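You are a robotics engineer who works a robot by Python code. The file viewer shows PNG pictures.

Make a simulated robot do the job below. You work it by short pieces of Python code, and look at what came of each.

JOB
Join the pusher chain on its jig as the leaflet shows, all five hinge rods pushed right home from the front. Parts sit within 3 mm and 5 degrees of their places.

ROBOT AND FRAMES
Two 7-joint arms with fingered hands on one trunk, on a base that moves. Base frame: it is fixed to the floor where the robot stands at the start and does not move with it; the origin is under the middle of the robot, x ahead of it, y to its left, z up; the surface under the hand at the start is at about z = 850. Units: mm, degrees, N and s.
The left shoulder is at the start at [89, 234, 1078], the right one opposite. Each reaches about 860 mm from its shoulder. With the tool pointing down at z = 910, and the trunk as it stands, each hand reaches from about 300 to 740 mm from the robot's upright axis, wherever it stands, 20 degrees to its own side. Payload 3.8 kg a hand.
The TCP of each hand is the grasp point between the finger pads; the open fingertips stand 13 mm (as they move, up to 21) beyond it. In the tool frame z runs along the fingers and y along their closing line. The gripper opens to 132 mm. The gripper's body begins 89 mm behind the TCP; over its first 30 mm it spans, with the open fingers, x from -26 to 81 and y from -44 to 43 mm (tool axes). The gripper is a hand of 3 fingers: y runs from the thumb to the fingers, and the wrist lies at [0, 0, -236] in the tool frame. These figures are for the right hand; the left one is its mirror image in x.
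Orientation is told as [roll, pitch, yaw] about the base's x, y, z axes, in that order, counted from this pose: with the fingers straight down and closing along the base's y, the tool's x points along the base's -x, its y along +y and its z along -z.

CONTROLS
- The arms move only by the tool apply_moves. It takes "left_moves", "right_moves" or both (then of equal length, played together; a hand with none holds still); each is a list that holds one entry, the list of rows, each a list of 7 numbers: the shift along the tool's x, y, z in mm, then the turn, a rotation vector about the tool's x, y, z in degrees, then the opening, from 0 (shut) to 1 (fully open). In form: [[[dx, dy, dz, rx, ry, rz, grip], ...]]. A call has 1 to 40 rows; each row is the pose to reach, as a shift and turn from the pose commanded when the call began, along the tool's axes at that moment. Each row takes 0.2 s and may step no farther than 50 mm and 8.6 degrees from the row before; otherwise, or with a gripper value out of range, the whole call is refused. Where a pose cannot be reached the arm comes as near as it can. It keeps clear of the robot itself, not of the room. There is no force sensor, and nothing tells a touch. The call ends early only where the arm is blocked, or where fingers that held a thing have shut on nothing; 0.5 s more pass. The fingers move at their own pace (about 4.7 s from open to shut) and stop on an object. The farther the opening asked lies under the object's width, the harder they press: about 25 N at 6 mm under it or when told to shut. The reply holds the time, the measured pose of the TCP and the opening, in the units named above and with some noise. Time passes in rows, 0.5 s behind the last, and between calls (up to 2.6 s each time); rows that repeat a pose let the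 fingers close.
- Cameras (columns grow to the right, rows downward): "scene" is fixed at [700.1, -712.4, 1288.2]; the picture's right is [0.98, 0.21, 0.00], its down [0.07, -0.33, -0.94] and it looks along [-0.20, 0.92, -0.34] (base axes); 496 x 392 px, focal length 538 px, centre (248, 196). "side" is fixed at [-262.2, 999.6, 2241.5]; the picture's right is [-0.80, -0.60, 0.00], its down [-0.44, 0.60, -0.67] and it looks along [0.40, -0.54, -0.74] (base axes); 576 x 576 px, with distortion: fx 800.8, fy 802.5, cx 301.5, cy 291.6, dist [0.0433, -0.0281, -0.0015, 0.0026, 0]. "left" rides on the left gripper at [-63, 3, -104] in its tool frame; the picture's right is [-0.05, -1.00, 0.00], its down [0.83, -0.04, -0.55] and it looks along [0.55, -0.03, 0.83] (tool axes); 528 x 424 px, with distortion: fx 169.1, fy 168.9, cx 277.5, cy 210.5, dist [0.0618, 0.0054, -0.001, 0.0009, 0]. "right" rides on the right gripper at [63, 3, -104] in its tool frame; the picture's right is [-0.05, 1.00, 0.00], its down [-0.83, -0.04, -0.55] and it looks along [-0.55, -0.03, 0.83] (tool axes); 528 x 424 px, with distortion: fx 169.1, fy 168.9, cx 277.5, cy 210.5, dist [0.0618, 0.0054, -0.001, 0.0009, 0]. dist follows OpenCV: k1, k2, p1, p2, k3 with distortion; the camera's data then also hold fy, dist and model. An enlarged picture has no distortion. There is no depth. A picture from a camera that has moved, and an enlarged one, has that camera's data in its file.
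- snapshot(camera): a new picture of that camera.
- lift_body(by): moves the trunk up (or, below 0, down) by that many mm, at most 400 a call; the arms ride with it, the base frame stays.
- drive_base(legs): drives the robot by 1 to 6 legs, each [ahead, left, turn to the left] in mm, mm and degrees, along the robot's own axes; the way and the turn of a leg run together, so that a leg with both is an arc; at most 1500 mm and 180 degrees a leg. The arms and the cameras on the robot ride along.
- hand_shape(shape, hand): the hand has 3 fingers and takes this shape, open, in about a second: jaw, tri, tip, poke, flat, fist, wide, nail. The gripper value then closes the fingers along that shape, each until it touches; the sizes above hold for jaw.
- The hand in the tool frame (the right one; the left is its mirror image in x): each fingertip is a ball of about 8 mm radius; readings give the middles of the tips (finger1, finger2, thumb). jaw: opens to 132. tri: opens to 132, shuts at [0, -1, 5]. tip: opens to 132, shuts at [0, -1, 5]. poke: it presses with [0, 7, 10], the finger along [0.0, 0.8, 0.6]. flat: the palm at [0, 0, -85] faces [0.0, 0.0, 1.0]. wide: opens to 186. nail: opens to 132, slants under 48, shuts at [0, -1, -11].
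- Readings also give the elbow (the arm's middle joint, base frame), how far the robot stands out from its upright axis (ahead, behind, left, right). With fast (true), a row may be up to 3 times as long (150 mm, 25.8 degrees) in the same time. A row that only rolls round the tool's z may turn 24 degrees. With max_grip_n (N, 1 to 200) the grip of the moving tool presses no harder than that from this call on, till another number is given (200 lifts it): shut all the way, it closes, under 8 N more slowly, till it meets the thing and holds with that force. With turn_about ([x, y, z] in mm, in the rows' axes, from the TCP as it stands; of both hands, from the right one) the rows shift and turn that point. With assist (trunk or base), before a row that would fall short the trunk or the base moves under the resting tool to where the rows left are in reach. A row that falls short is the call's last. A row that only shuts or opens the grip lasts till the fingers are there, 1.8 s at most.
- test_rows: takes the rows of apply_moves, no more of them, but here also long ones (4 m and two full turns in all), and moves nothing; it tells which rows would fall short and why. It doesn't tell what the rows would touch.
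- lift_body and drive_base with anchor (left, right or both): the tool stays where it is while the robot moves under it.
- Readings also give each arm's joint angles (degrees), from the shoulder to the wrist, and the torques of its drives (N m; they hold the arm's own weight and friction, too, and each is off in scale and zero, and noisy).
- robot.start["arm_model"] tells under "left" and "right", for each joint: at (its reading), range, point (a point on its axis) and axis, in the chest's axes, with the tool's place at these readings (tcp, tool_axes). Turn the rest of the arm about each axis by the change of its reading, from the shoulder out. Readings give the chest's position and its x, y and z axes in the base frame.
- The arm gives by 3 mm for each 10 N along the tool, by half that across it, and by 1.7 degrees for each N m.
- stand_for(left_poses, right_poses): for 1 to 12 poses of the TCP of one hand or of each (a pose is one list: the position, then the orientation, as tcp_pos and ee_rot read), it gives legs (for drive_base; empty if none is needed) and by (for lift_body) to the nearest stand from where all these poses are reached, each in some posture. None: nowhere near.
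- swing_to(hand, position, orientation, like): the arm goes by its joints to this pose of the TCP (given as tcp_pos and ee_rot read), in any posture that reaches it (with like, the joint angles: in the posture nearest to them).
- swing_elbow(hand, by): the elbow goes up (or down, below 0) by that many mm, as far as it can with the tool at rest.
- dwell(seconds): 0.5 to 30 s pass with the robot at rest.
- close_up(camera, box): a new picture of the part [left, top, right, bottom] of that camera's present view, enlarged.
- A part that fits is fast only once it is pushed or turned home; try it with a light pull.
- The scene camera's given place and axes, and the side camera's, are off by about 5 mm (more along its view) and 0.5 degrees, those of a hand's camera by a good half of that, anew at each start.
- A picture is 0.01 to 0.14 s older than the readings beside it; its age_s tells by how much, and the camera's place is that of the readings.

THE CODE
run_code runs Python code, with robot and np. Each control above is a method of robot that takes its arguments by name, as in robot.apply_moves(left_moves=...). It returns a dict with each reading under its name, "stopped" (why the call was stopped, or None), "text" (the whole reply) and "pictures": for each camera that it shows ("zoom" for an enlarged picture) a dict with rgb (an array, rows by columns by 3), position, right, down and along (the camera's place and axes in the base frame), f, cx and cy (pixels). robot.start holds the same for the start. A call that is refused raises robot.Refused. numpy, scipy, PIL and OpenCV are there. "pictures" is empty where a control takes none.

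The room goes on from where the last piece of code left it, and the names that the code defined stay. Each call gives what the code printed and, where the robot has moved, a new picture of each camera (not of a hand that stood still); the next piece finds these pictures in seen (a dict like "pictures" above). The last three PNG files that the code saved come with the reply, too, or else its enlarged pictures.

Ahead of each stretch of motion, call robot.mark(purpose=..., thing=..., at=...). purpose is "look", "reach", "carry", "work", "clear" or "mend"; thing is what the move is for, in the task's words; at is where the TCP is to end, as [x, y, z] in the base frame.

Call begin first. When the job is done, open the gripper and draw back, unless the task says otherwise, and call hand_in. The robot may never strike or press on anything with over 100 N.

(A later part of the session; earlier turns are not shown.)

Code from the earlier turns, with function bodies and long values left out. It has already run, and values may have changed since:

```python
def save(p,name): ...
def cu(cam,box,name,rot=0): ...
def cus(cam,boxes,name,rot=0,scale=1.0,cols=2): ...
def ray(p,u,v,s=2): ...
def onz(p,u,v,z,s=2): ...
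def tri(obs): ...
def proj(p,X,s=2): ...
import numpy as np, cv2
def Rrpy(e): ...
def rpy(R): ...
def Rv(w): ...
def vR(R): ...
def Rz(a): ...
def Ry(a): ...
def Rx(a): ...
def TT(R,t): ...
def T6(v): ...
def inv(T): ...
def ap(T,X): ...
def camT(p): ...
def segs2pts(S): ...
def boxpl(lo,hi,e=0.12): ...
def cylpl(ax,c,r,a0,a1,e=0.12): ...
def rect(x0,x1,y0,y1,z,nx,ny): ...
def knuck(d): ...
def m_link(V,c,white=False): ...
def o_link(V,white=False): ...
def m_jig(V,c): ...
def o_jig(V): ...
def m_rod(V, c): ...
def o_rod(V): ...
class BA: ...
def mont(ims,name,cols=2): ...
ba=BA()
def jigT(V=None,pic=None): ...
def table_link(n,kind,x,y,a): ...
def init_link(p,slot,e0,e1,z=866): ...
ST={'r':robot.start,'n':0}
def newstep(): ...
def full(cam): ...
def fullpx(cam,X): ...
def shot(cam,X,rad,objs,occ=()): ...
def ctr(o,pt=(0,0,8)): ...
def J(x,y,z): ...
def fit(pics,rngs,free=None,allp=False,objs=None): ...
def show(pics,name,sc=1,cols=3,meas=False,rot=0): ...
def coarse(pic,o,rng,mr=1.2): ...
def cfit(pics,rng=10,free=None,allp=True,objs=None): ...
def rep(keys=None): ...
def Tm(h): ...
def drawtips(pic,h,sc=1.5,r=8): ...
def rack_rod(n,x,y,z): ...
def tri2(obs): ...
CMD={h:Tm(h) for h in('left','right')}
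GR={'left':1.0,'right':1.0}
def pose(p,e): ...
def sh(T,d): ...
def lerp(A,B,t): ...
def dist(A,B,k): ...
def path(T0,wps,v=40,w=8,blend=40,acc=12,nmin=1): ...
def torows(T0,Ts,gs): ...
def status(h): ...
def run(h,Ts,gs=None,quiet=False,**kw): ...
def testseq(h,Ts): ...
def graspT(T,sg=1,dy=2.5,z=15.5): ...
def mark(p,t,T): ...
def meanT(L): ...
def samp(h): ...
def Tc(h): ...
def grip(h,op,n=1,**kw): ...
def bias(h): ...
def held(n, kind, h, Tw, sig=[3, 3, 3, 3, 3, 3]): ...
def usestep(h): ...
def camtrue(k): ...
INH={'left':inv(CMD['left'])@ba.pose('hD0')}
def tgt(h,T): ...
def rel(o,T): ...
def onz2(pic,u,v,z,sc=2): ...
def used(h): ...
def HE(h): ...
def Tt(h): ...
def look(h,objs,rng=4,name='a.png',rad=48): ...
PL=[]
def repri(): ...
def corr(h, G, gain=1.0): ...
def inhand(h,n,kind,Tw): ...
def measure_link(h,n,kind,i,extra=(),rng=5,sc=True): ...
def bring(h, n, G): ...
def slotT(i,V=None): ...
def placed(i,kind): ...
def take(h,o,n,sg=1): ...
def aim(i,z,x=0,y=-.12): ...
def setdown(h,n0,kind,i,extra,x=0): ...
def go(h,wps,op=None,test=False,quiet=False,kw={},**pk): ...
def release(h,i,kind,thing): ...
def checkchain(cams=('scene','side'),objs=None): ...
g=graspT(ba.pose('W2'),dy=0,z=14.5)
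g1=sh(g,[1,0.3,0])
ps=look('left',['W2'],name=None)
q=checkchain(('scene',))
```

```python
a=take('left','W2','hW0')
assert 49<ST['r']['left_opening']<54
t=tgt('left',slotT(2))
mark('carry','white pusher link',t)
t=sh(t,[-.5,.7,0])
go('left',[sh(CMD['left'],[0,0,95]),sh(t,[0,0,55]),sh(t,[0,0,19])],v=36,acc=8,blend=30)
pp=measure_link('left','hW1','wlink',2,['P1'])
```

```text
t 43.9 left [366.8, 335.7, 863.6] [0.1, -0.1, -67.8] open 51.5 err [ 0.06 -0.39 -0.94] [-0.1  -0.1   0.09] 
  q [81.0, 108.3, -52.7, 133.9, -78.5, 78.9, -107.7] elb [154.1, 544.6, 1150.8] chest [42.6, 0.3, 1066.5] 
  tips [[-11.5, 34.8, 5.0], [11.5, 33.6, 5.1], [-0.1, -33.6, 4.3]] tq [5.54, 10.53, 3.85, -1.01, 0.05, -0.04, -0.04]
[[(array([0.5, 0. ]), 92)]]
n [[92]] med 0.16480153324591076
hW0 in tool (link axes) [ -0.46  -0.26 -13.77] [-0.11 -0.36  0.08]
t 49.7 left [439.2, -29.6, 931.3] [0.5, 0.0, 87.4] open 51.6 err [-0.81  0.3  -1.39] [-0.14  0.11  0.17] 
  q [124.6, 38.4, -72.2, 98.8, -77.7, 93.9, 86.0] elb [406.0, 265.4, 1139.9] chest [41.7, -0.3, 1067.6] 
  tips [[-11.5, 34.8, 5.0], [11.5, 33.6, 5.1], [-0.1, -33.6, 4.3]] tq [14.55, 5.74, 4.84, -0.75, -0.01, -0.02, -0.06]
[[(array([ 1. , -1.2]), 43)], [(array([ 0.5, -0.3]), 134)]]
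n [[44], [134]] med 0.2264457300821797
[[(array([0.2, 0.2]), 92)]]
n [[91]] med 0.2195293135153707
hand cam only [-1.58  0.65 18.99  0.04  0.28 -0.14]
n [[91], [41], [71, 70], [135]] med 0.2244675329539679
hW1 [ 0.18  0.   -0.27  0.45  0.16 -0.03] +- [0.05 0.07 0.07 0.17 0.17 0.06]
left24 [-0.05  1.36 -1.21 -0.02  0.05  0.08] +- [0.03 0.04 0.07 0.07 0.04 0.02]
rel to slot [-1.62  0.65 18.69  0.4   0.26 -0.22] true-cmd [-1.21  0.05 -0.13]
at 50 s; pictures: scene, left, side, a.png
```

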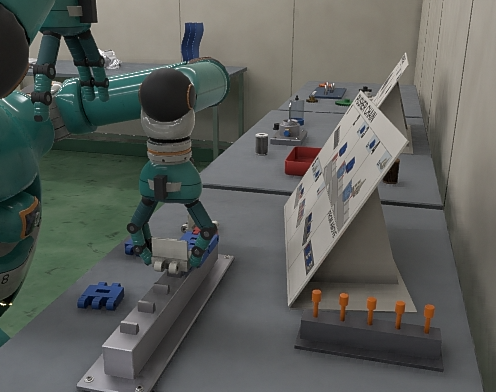

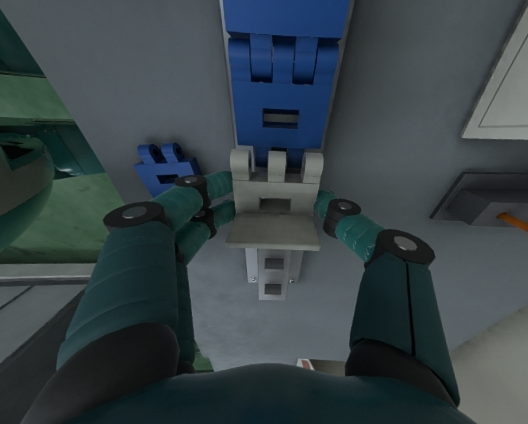

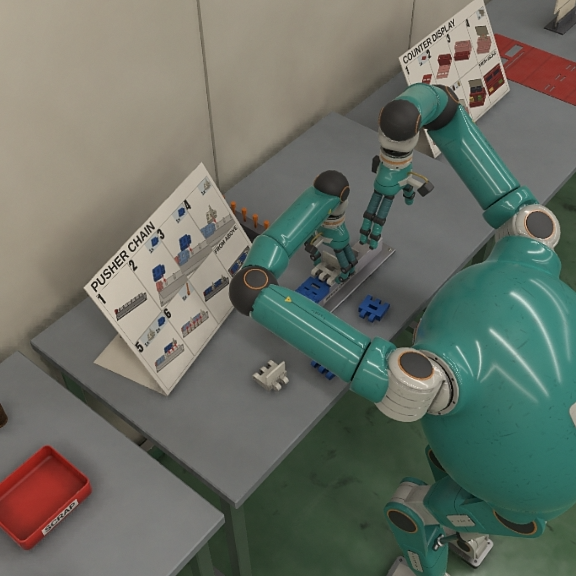

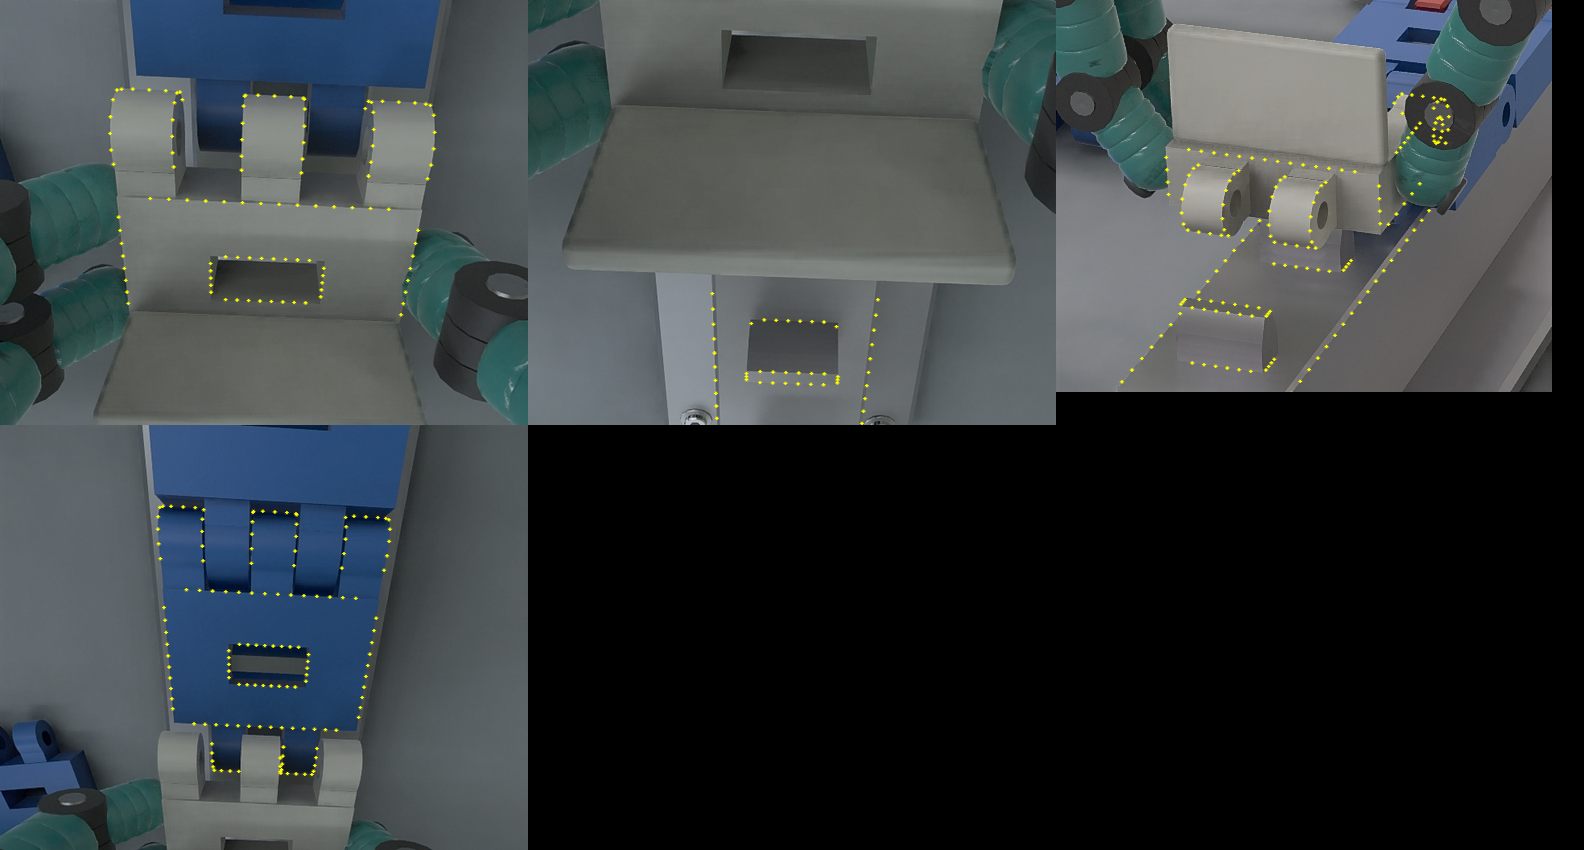

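```python
n=setdown('left','hW1','wlink',2,['P1'],-.12)
```

```text
[[(array([ 1., -1.]), 43)], [(array([ 1.4, -0.3]), 132)]]
n [[43], [136]] med 0.21586936263389894
[[(array([0., 0.]), 92)]]
n [[92]] med 0.2467469181471156
hand cam only [ 0.44 -0.17 17.12 -0.13 -0.42  0.36]
n [[92], [41], [70, 67], [136]] med 0.20432451912927665
hW2 [ 0.01  0.03  0.06 -0.07 -0.01  0.03] +- [0.05 0.07 0.07 0.16 0.17 0.06]
left25 [-0.35  0.09 -0.11 -0.05  0.01 -0.13] +- [0.03 0.03 0.07 0.07 0.04 0.02]
rel to slot [ 0.41 -0.18 17.01 -0.03 -0.36  0.31] true-cmd [-0.72 -0.06 -0.05]
[[(array([ 0.2, -3. ]), 36)], [(array([ 0.8, -0.6]), 132)]]
n [[44], [136]] med 0.2517656629449684
[[(array([0. , 0.2]), 91)]]
n [[91]] med 0.24425940614494465
hand cam only [ 0.35 -0.22 15.7  -0.54  0.02 -0.18]
n [[91], [42], [72, 63], [136]] med 0.23981015594283717
hW3 [ 0.   -0.01  0.    0.03 -0.02 -0.03] +- [0.05 0.07 0.07 0.17 0.18 0.06]
left26 [-0.15  0.45 -1.08 -0.05 -0.03 -0.07] +- [0.03 0.04 0.07 0.07 0.04 0.02]
rel to slot [ 0.29 -0.19 15.45 -0.14  0.11 -0.25] true-cmd [-0.25 -0.05 -0.16]
[[(array([ 1. , -2.7]), 36)], [(array([ 0.3, -0.5]), 133)]]
n [[41], [136]] med 0.29247089231737794
[[(array([0. , 0.2]), 92)]]
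n [[91]] med 0.24328539059964574
hand cam only [ 0.27 -0.16 15.17 -0.32  0.24 -0.03]
n [[91], [40], [69, 63], [136]] med 0.2604337836280315
hW4 [-0.02 -0.03  0.01 -0.04  0.03 -0.03] +- [0.05 0.07 0.07 0.16 0.17 0.06]
left27 [-0.05  0.33  0.3  -0.   -0.07  0.33] +- [0.03 0.04 0.07 0.07 0.04 0.02]
rel to slot [ 0.21 -0.19 15.02 -0.18  0.18 -0.13] true-cmd [ 0.17 -0.04 -0.12]
t 53.0 left [440.2, -29.8, 913.9] [0.3, 0.4, 87.9] open 51.6 err [-0.14  0.65  0.78] [ 0.06  0.28 -0.17] 
  q [122.8, 38.3, -73.1, 99.6, -79.7, 92.0, 86.6] elb [406.7, 265.2, 1133.9] chest [41.6, -0.3, 1067.6] 
  tips [[-11.5, 34.8, 5.0], [11.5, 33.6, 5.1], [-0.1, -33.6, 4.3]] tq [14.2, 5.23, 4.59, -0.63, 0.04, -0.06, -0.03]
[[(array([-0.2, -3.1]), 48)], [(array([ 0. , -0.5]), 141)]]
n [[56], [139]] med 0.2706196474151222
[[(array([0. , 0.2]), 72)]]
n [[71]] med 0.21152140299780084
hand cam only [ 0.08 -0.06  0.16 -0.21  0.01  0.36]
n [[71], [49], [66, 68], [139]] med 0.2611324892831887
hW5 [ 0.01 -0.01  0.1   0.01 -0.03  0.09] +- [0.05 0.08 0.07 0.17 0.2  0.07]
left28 [-0.03  0.38  0.05  0.04  0.   -0.04] +- [0.03 0.03 0.07 0.07 0.04 0.02]
rel to slot [ 0.03 -0.07  0.13 -0.21  0.13  0.31] true-cmd [0.16 0.09 0.71]
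at 53 s; pictures: scene, left, side, a.png
```

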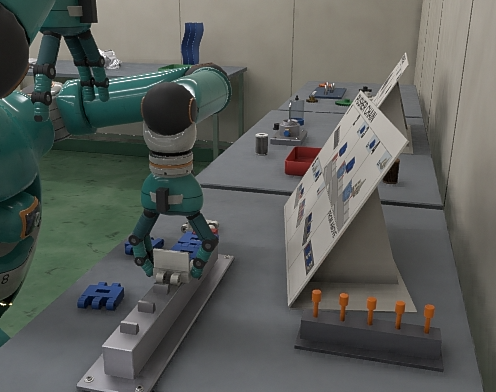

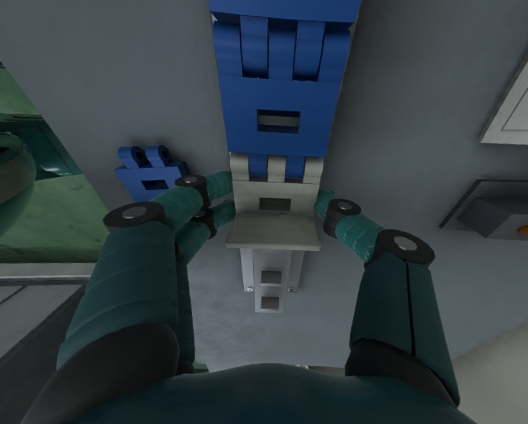

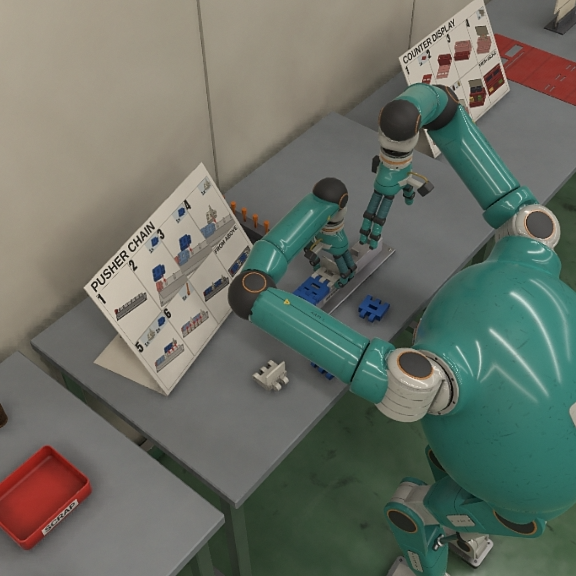

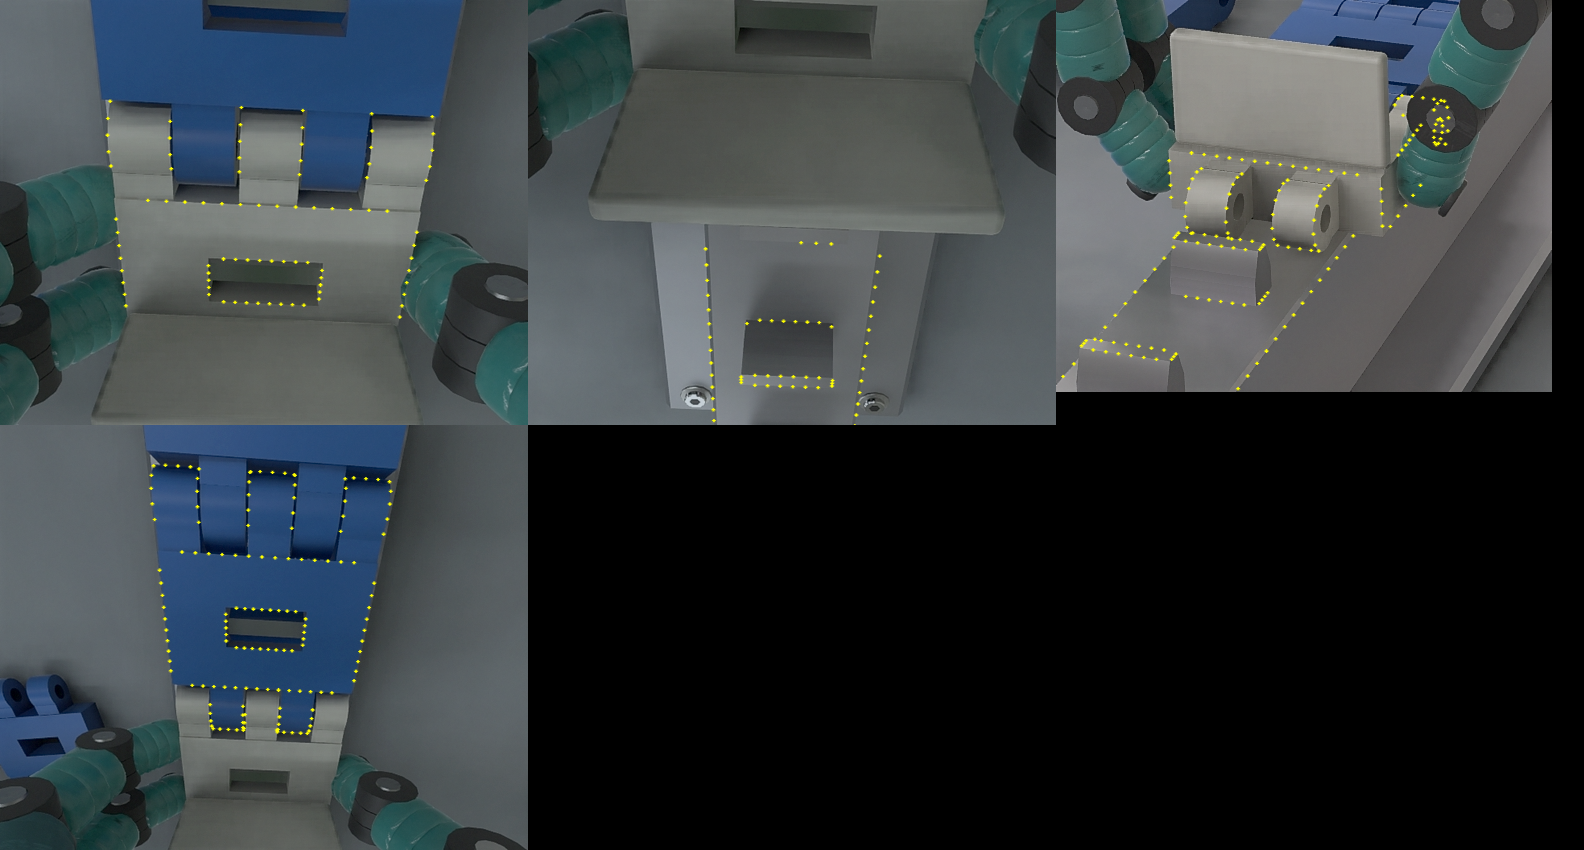

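```python
park=pose([385,480,980],[0,0,88])
robot.mark(purpose='clear',thing='white pusher link',at=[385,480,980])
run('left',[sh(CMD['left'],[0,0,.3])],[74/132],quiet=True);placed(2,'wlink')
go('left',[sh(CMD['left'],[0,0,72]),park],acc=10,blend=20)
q=checkchain(('scene','side'))
g=graspT(ba.pose('B'),-1,dy=0,z=14.5)
CMD['right'][:3,3]=[302,-34.5,1155.7]
go('right',[sh(g,[0,0,90]),sh(g,[0,0,28])],op=74,test=True)
mark('reach','blue chain link',g)
go('right',[sh(g,[0,0,90]),sh(g,[0,0,28])],op=74,acc=10)
ps=look('right',['B'],6,None)
repri();ba.solve();fit(ps,[.7],None,True);rep(['c_left','c_right','jig','B',ST['steps']['right']])
g=graspT(ba.pose('B'),-1,dy=0,z=14.5);print('off',(inv(g)@Tt('right'))[:3,3])
show(ps+q[2:],'a.png')
```

```text
t 58.6 left [383.8, 478.8, 980.1] [0.0, 0.2, 87.8] open 73.2 err [-1.2 -1.2  0.1] [-0.   0.2  0.2] 
  q [106.0, 119.5, -68.1, 108.9, -69.0, 95.9, 15.3] elb [93.7, 542.8, 1173.6] chest [42.3, 0.1, 1067.3] 
  tips [[-11.8, 44.7, 4.9], [11.9, 45.2, 5.2], [-0.5, -46.1, 4.3]] tq [4.14, 6.27, 4.66, -1.61, -0.1, 0.05, -0.04]
n [[95], [141], [94], [108]] med 0.2781794608999181
P1 [-0.27 -0.2   0.13  0.09  0.01  0.08] +- [0.04 0.05 0.04 0.11 0.1  0.08]
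P2 [ 0.11 -0.2   0.09  0.01 -0.05  0.31] +- [0.05 0.07 0.04 0.12 0.13 0.06]
17 rows every row is in reach
right fingertips at the last pose, as now bent (base frame): [[391.0, 138.0, 888.0], [387.0, 114.0, 888.0], [242.0, 149.0, 889.0]]
t 62.6 right [314.9, 136.8, 892.1] [0.0, 0.1, -98.9] open 74.4 err [-0.32 -0.32 -0.44] [-0.    0.1   0.05] 
  q [146.6, 20.3, -92.8, 102.1, 115.4, -68.2, 114.2] elb [363.0, -139.9, 1229.4] chest [42.3, 0.1, 1067.0] 
  tips [[11.8, 45.1, 5.6], [-12.4, 44.7, 5.1], [-1.0, -45.8, 5.0]] tq [17.2, 7.77, 7.97, -1.99, 0.06, 0.05, 0.0]
[[(array([ 1. , -0.6]), 145)]]
n [[148]] med 0.19192571621249926
right31 [-0.87 -0.94  0.61  0.01 -0.01 -0.09] +- [0.07 0.06 0.11 0.11 0.1  0.05]
true-cmd [-0.98  0.48 -0.59] [ 0.13  0.03 -0.01]
n [[148]] med 0.24116771304608747
c_left [ 2.47 -0.52  3.68 -0.18 -0.25  0.15] +- [0.19 0.22 0.22 0.02 0.03 0.04]
c_right [ 3.4  -5.32 -1.72  0.11  0.07  0.07] +- [0.42 0.43 0.43 0.07 0.07 0.07]
jig [439.32 -55.75 899.48  -2.32] +- [0.25 0.24 0.2  0.04]
B [315.55 137.03  -8.82] +- [0.2  0.2  0.04]
right31 [-0.28 -0.3   0.27 -0.01 -0.01 -0.05] +- [0.38 0.38 0.36 0.08 0.07 0.06]
off [  0.54  -1.19 -27.46]
at 63 s; pictures: scene, right, left, side, a.png
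```

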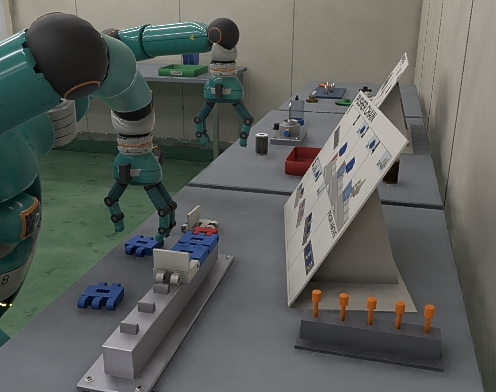

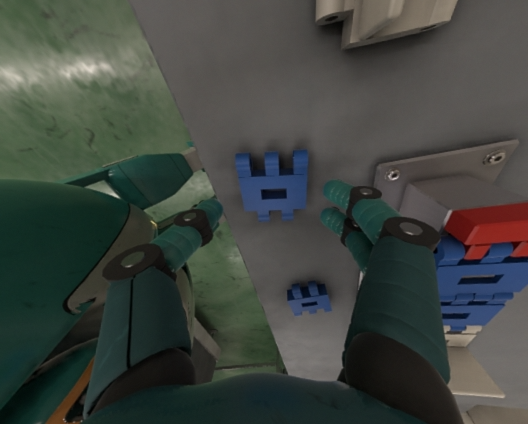

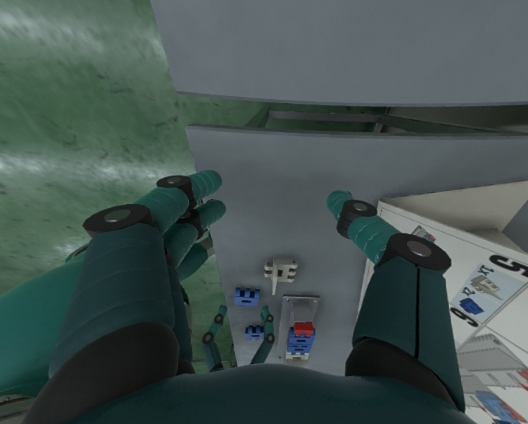

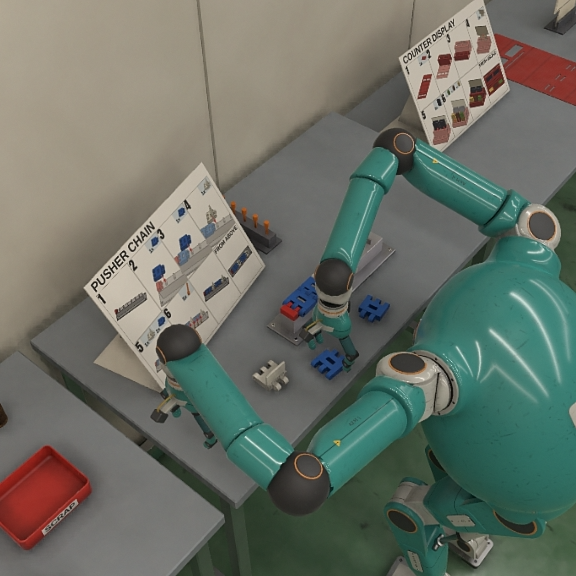

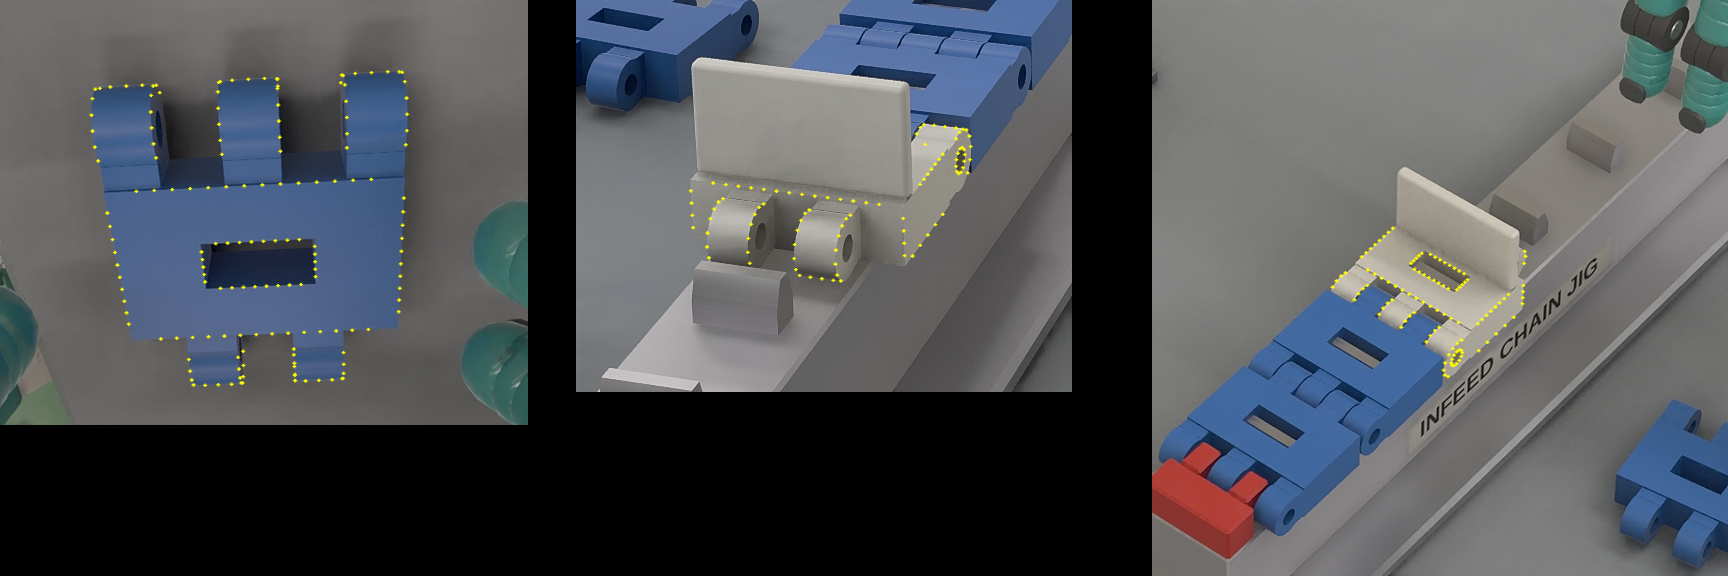

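```python
go('right',[corr('right',g,.7)],v=16,acc=8,quiet=True)
ps=look('right',['B'],4,None);print('off',(inv(g)@Tt('right'))[:3,3])
a=take('right','B','hB0',-1)
assert 49<ST['r']['right_opening']<54
t=tgt('right',slotT(3))
mark('carry','blue chain link',t)
go('right',[sh(CMD['right'],[0,0,112]),sh(t,[-.5,-15,66]),sh(t,[0,0,19.5])],v=36,acc=8,blend=20)
pp=measure_link('right','hB1','link',3,['P2','A'])
```

```text
[[(array([-1.6,  1.1]), 149)]]
n [[146]] med 0.21617737800414688
right32 [ 0.53  1.58  1.14 -0.   -0.04 -0.03] +- [0.06 0.02 0.09 0.1  0.09 0.05]
true-cmd [0.35 0.83 1.21] [ 0.15  0.05 -0.05]
off [ 0.53  0.81 -1.59]
t 64.8 right [315.5, 136.6, 864.2] [0.0, 0.1, -98.9] open 52.3 err [0.3  0.41 0.87] [0.02 0.19 0.09] 
  q [145.0, 18.8, -95.5, 102.6, 112.9, -65.1, 115.3] elb [367.3, -134.0, 1217.6] chest [42.3, 0.1, 1067.3] 
  tips [[12.0, 33.9, 4.8], [-12.0, 33.8, 5.1], [0.0, -36.3, 4.7]] tq [18.56, 7.11, 7.89, -0.98, 0.27, 0.13, 0.11]
[[(array([-1.1,  0.7]), 135)]]
n [[133]] med 0.23647062983501924
hB0 in tool (link axes) [  0.3    0.22 -14.2 ] [   0.17    0.02 -179.82]
t 68.5 right [439.1, -80.9, 933.9] [-0.1, 0.0, -92.5] open 50.8 err [ 0.51 -0.37  0.3 ] [ 0.21 -0.01  0.  ] 
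  q [138.3, 59.6, -93.6, 112.9, 112.4, -79.0, 80.8] elb [353.2, -362.9, 1217.3] chest [42.3, 0.2, 1067.0] 
  tips [[11.9, 32.2, 4.8], [-10.9, 33.1, 4.3], [0.1, -34.5, 3.9]] tq [19.13, 3.3, 8.92, -1.66, 0.09, 0.08, 0.15]
[[(array([-0.2,  1.6]), 59)], [(array([-0.5,  1. ]), 114)], [(array([-0.7,  1. ]), 181)]]
n [[66], [110], [181]] med 0.21549413457816063
[[(array([-0.6,  0.4]), 103)]]
n [[104]] med 0.16764919604175765
hand cam only [-0.52  0.34 19.31 -0.5   0.3   0.03]
n [[104], [66], [124, 59], [110], [181]] med 0.21041652396428506
hB1 [-0.47  0.01  0.74 -0.42 -0.06  0.05] +- [0.03 0.04 0.05 0.08 0.11 0.05]
right34 [ 0.37  1.05  1.13  0.11 -0.09  0.04] +- [0.03 0.02 0.05 0.02 0.03 0.01]
rel to slot [-0.47  0.42 19.41 -0.46  0.19  0.04] true-cmd [ 0.18  0.22 -0.55]
at 68 s; pictures: scene, right, side, a.png
```

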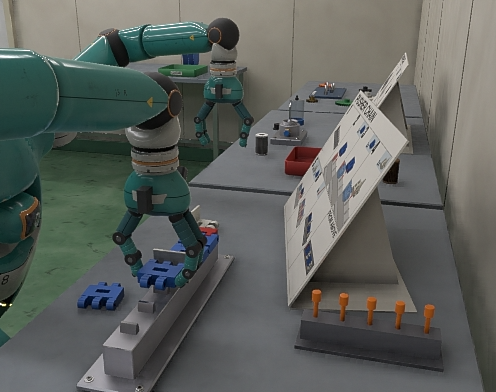

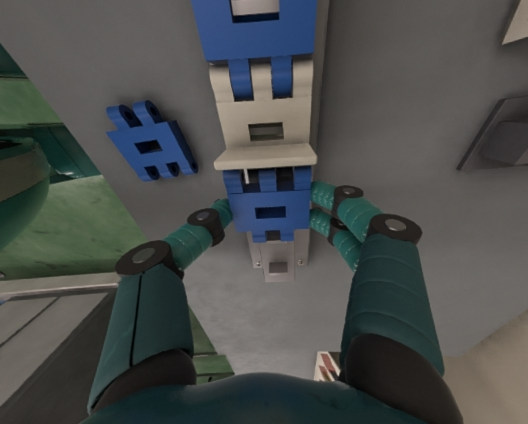

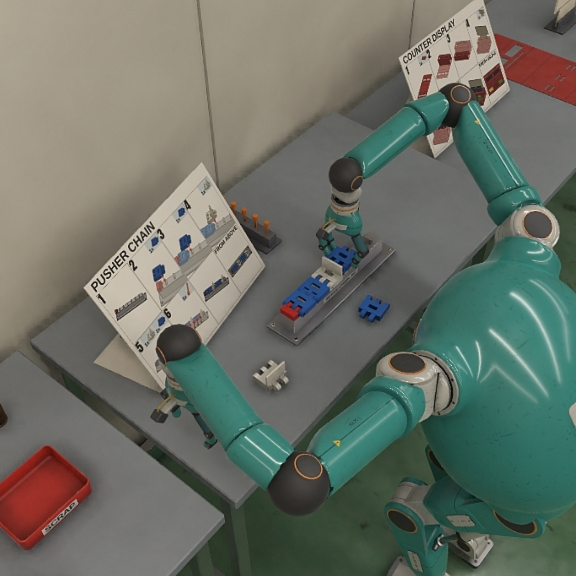

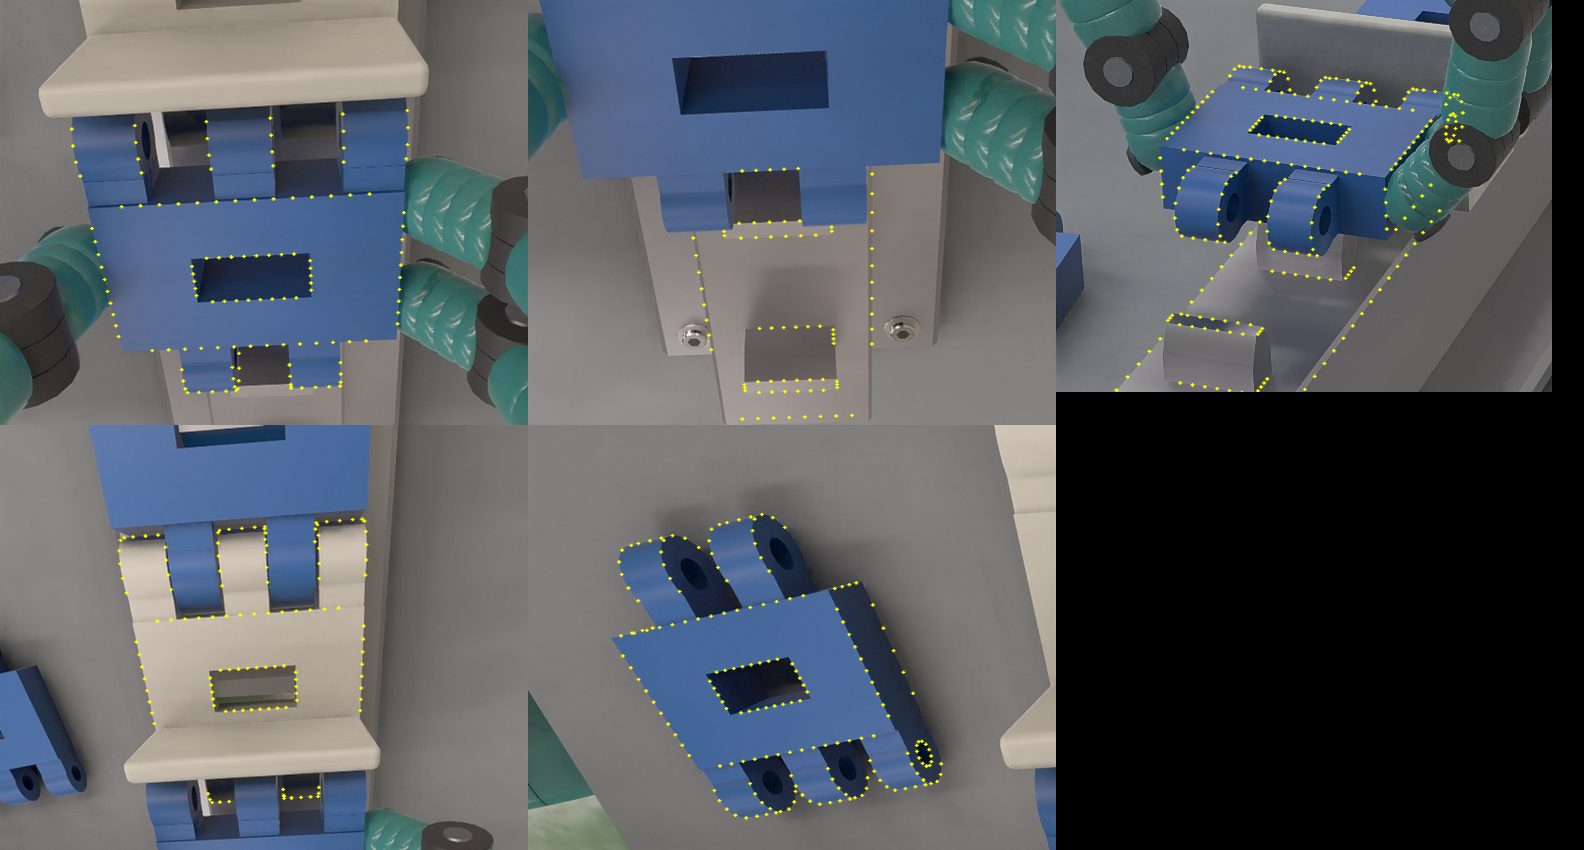

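```python
VERB=False
def fit(pics,rngs,free=None,allp=False,objs=None):
    for g in rngs:
        n=[[ba.match(p,o,g) for o in p['objs'] if objs is None or o in objs] for p in pics]
        m=ba.solve(free,None if allp else pics,it=2)
    if VERB or m is None or m>.4: print('n',n,'med',m)
def cfit(pics,rng=10,free=None,allp=True,objs=None):
    c=[[coarse(p,o,rng) for o in p['objs'] if objs is None or o in objs] for p in pics]
    if VERB: print(c)
    ba.solve(free,None if allp else pics);fit(pics,[1.2,.7],free,allp,objs)
n=setdown('right','hB1','link',3,['P2','A'],.08)
```

```text
hand cam only [ 0.25 -0.5  17.83  0.12 -0.25  0.05]
hB2 [ 0.01 -0.05 -0.05 -0.01  0.02  0.01] +- [0.03 0.04 0.05 0.08 0.11 0.05]
right35 [ 0.37  0.14  0.44 -0.07 -0.02  0.11] +- [0.03 0.02 0.05 0.02 0.03 0.01]
rel to slot [ 0.26 -0.45 17.9   0.19 -0.23  0.01] true-cmd [0.31 0.21 0.78]
t 70.7 right [438.3, -80.6, 914.3] [0.4, 0.7, -92.5] open 50.8 err [-0.67  0.37  2.  ] [-0.1   0.22 -0.03] 
  q [136.1, 59.6, -94.2, 114.4, 109.5, -76.5, 81.9] elb [355.4, -363.7, 1204.6] chest [42.1, 0.0, 1067.1] 
  tips [[11.9, 32.2, 4.8], [-10.9, 33.1, 4.3], [0.1, -34.5, 3.9]] tq [16.37, 2.31, 7.8, -1.0, 0.23, 0.34, 0.06]
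hand cam only [-0.26  0.17  0.04 -0.03  0.18 -0.01]
hB3 [-0.07 -0.12  0.4  -0.09  0.25 -0.03] +- [0.04 0.05 0.05 0.09 0.12 0.07]
right36 [ 0.7  -0.11  0.62  0.17 -0.02 -0.03] +- [0.03 0.02 0.05 0.02 0.03 0.01]
rel to slot [-0.24  0.25  0.11  0.1   0.05  0.01] true-cmd [-0.09  0.74  1.41]
at 71 s; pictures: scene, right, side, a.png
```

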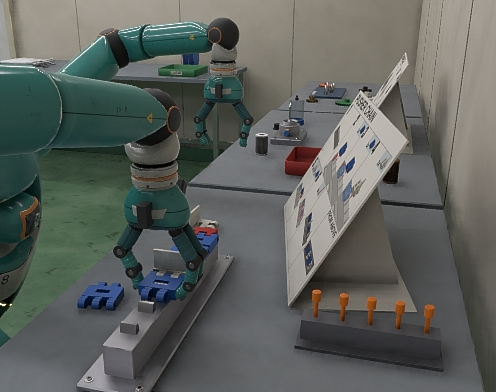

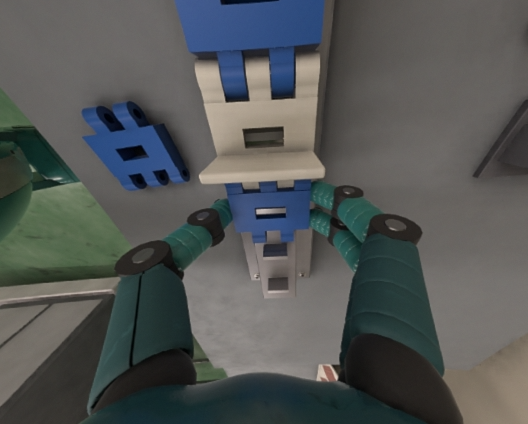

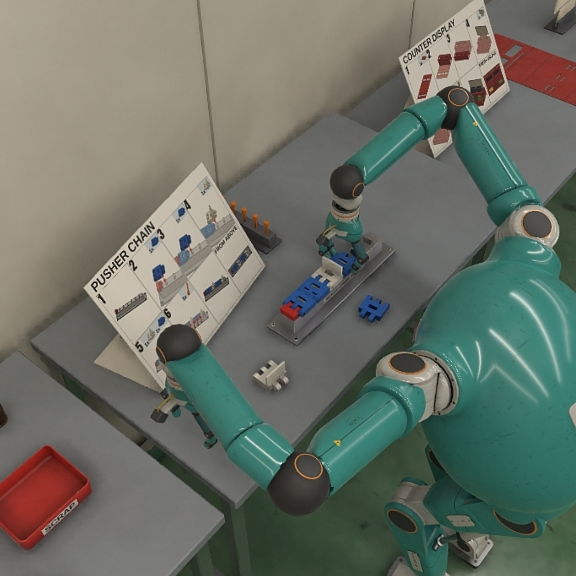

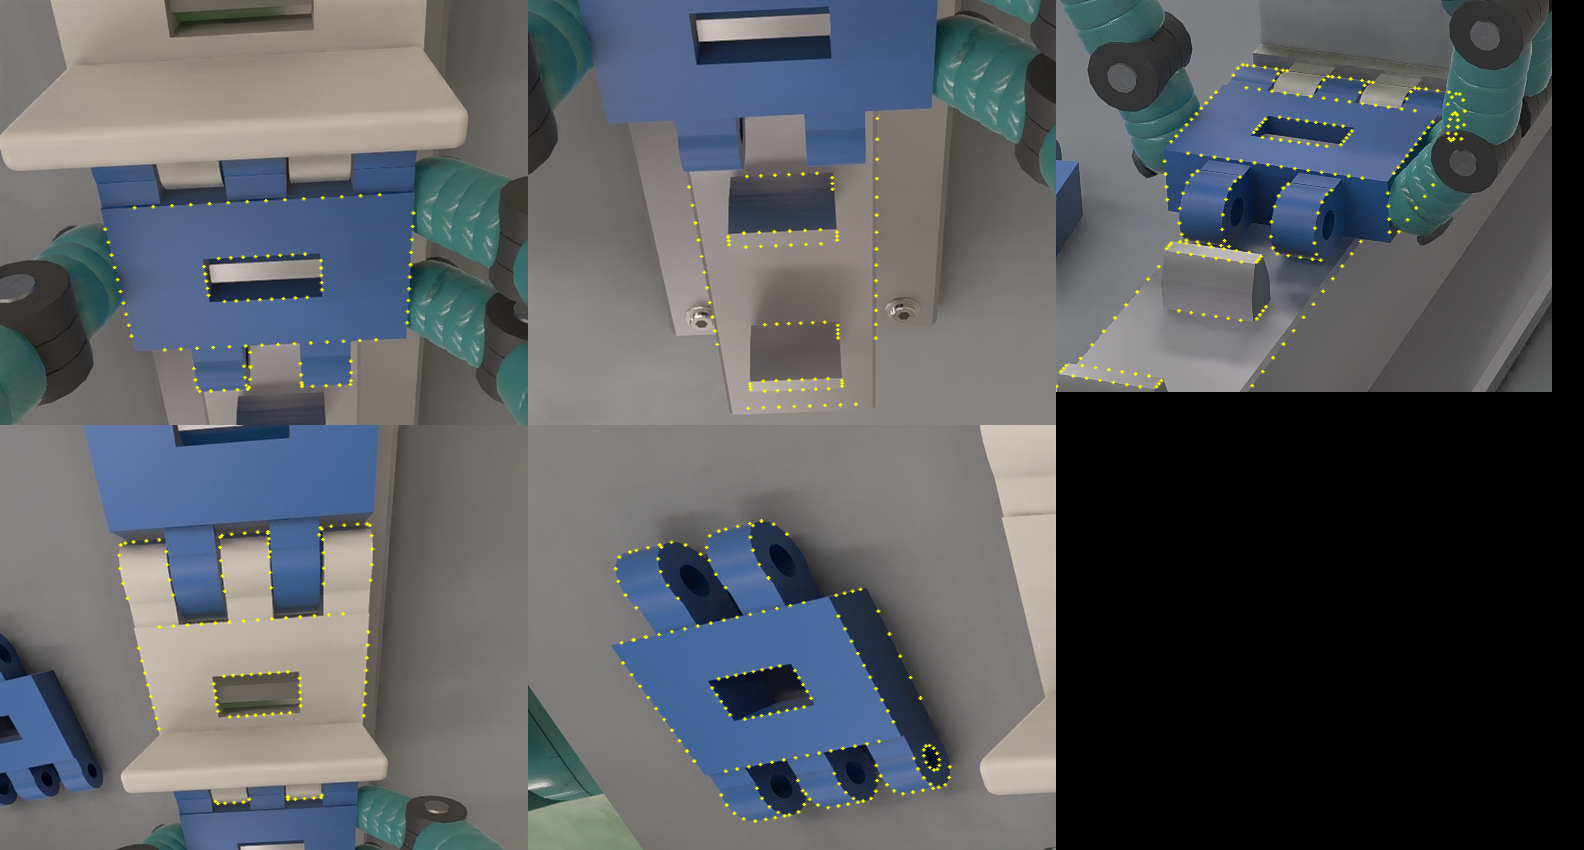

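```python
mark('clear','blue chain link',sh(CMD['right'],[0,0,68]))
T=sh(CMD['right'],[0,-.5,.7]);run('right',[T,T],[0,72/132],quiet=True);placed(3,'link')
repri();ba.solve(it=2)
g=graspT(ba.pose('A'),1,dy=0,z=14.5)
mark('reach','blue chain link',g)
go('right',[sh(CMD['right'],[0,0,68]),sh(g,[0,0,116]),sh(g,[0,-.3,-.5])],acc=8,blend=20)
ps=look('right',['A'],name=None)
print('off',(inv(g)@Tt('right'))[:3,3])
q=checkchain(('scene','side'));show(ps+q[2:],'a.png')
t=graspT(slotT(4),1,dy=0,z=14.5)
go('right',[sh(CMD['right'],[0,0,115]),sh(t,[0,0,66]),sh(t,[0,0,19.5])],v=36,acc=8,blend=20,test=True)
```

```text
t 74.8 right [328.5, -44.1, 865.2] [-0.1, -0.1, -85.1] open 70.7 err [ 2.27 -0.84  1.15] [ 0.1  -0.1   0.17] 
  q [137.2, 50.8, -96.3, 132.3, 102.4, -67.8, 100.6] elb [376.3, -318.3, 1209.2] chest [42.2, 0.1, 1067.5] 
  tips [[12.7, 43.1, 5.1], [-11.7, 43.0, 4.8], [-0.2, -45.5, 4.8]] tq [15.9, 1.54, 6.94, -0.33, -0.09, 0.26, 0.11]
right38 [-1.8   0.59 -0.41  0.01  0.1  -0.04] +- [0.06 0.02 0.09 0.1  0.09 0.05]
true-cmd [ 0.67 -0.51  0.58] [-0.11  0.1  -0.14]
off [-0.86  0.6  -0.08]
P2 [-0.07 -0.2   0.1   0.05 -0.06 -0.14] +- [0.05 0.07 0.04 0.12 0.13 0.08]
P3 [-0.16  0.16  0.17  0.13  0.01 -0.03] +- [0.04 0.04 0.03 0.08 0.09 0.06]
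30 rows every row is in reach
right fingertips at the last pose, as now bent (base frame): [[393.0, -140.0, 929.0], [394.0, -117.0, 929.0], [481.0, -132.0, 930.0]]
at 75 s; pictures: scene, right, side, a.png
```

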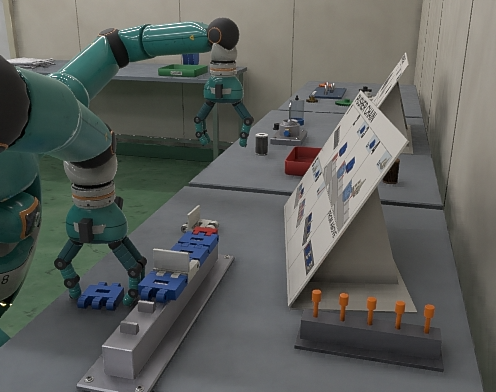

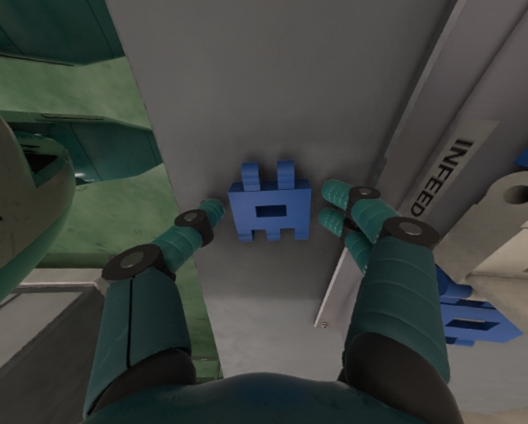

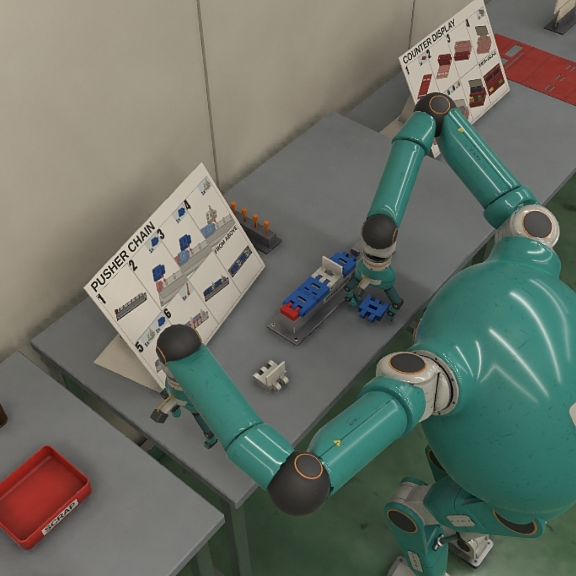

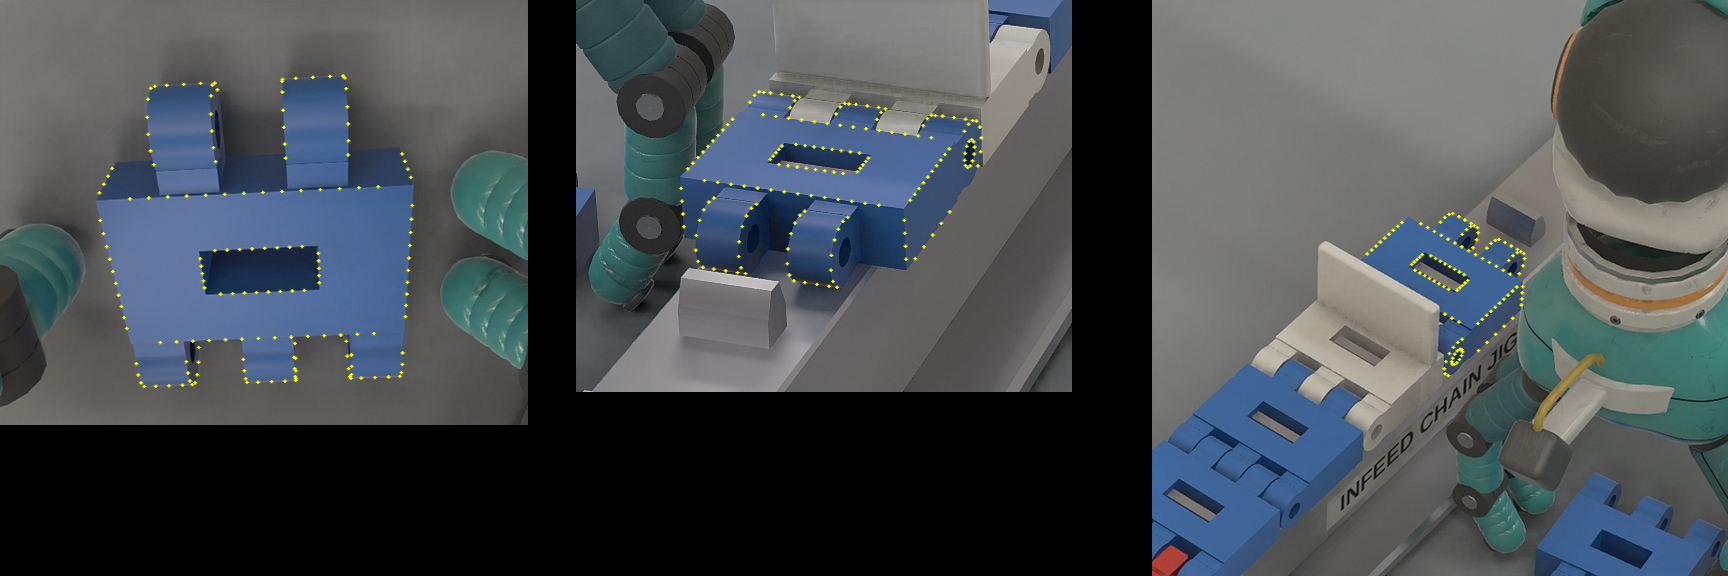

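```python
a=take('right','A','hA0',1)
assert 49<ST['r']['right_opening']<54
t=tgt('right',slotT(4))
mark('carry','blue chain link',t)
go('right',[sh(CMD['right'],[0,0,115]),sh(t,[0,0,62]),sh(t,[0,0,19.5])],v=36,acc=8,blend=20)
def measure_link(h,n,kind,i,extra=(),rng=5,sc=True):
    k=usestep(h);repri();ba.V[k]=ba.pri[k][0].copy()
    held(n,kind,h,Tt(h)@INH[h])
    a=shot(h,ctr(n),48,[n],['jig']+PL)
    b=[shot(h,J(0,-135,0),45,['jig'],[n]+PL)]
    c=[shot('scene',ctr(n,(0,0,0)),48,[n,'jig'],PL)] if sc else []
    ex=[shot(h,ctr(o),48,[o],[n]+[q for q in PL if q!=o]) for o in extra]
    cfit(b+ex,rng,[k],allp=False)
    cfit([a],rng,[n],allp=False)
    print('hand cam only',rel(n,slotT(i)))
    fit([a]+b+c+ex,[1,.6],[n,k]);rep([n,k])
    INH[h]=inv(Tt(h))@ba.pose(n)
    print('rel to slot',rel(n,slotT(i)),'true-cmd',Tt(h)[:3,3]-CMD[h][:3,3])
    show([a]+b+c+ex,'a.png',1);return [a]+b+c+ex
pp=measure_link('right','hA1','link',4,[],3)
```

```text
t 75.9 right [326.8, -42.3, 864.0] [-0.1, -0.1, -85.1] open 51.7 err [1.25 0.15 0.03] [ 0.1  -0.1   0.17] 
  q [137.2, 50.6, -96.2, 132.4, 102.5, -67.8, 100.9] elb [372.8, -316.0, 1209.6] chest [42.2, 0.1, 1067.5] 
  tips [[11.6, 33.6, 4.8], [-11.4, 34.5, 5.0], [0.5, -34.3, 4.1]] tq [17.37, 3.49, 7.63, -0.13, 0.37, 0.05, 0.05]
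hA0 in tool (link axes) [  0.05   0.2  -14.42] [0.12 0.01 0.01]
t 82.2 right [436.3, -131.5, 932.5] [0.2, 0.1, 87.8] open 51.4 err [ 0.1  -0.64 -1.34] [-0.21 -0.02 -0.13] 
  q [117.6, 66.3, -68.9, 116.9, 104.4, -94.2, -99.4] elb [352.1, -415.0, 1138.5] chest [42.5, 0.0, 1066.8] 
  tips [[11.6, 33.6, 4.8], [-11.4, 34.5, 5.0], [0.1, -33.8, 3.3]] tq [18.39, 3.78, 9.07, 0.0, 0.15, 0.07, 0.06]
hand cam only [ 0.6   0.3  18.66 -0.34 -0.33  0.13]
hA1 [-0.08 -0.03  0.1  -0.4  -0.51 -0.01] +- [0.03 0.07 0.1  0.09 0.11 0.05]
right40 [-0.37  0.14 -1.44 -0.   -0.02 -0.01] +- [0.06 0.05 0.09 0.07 0.07 0.06]
rel to slot [ 0.57  0.21 19.15 -0.38 -0.3   0.13] true-cmd [ 0.64  0.1  -0.56]
at 82 s; pictures: scene, right, side, a.png
```

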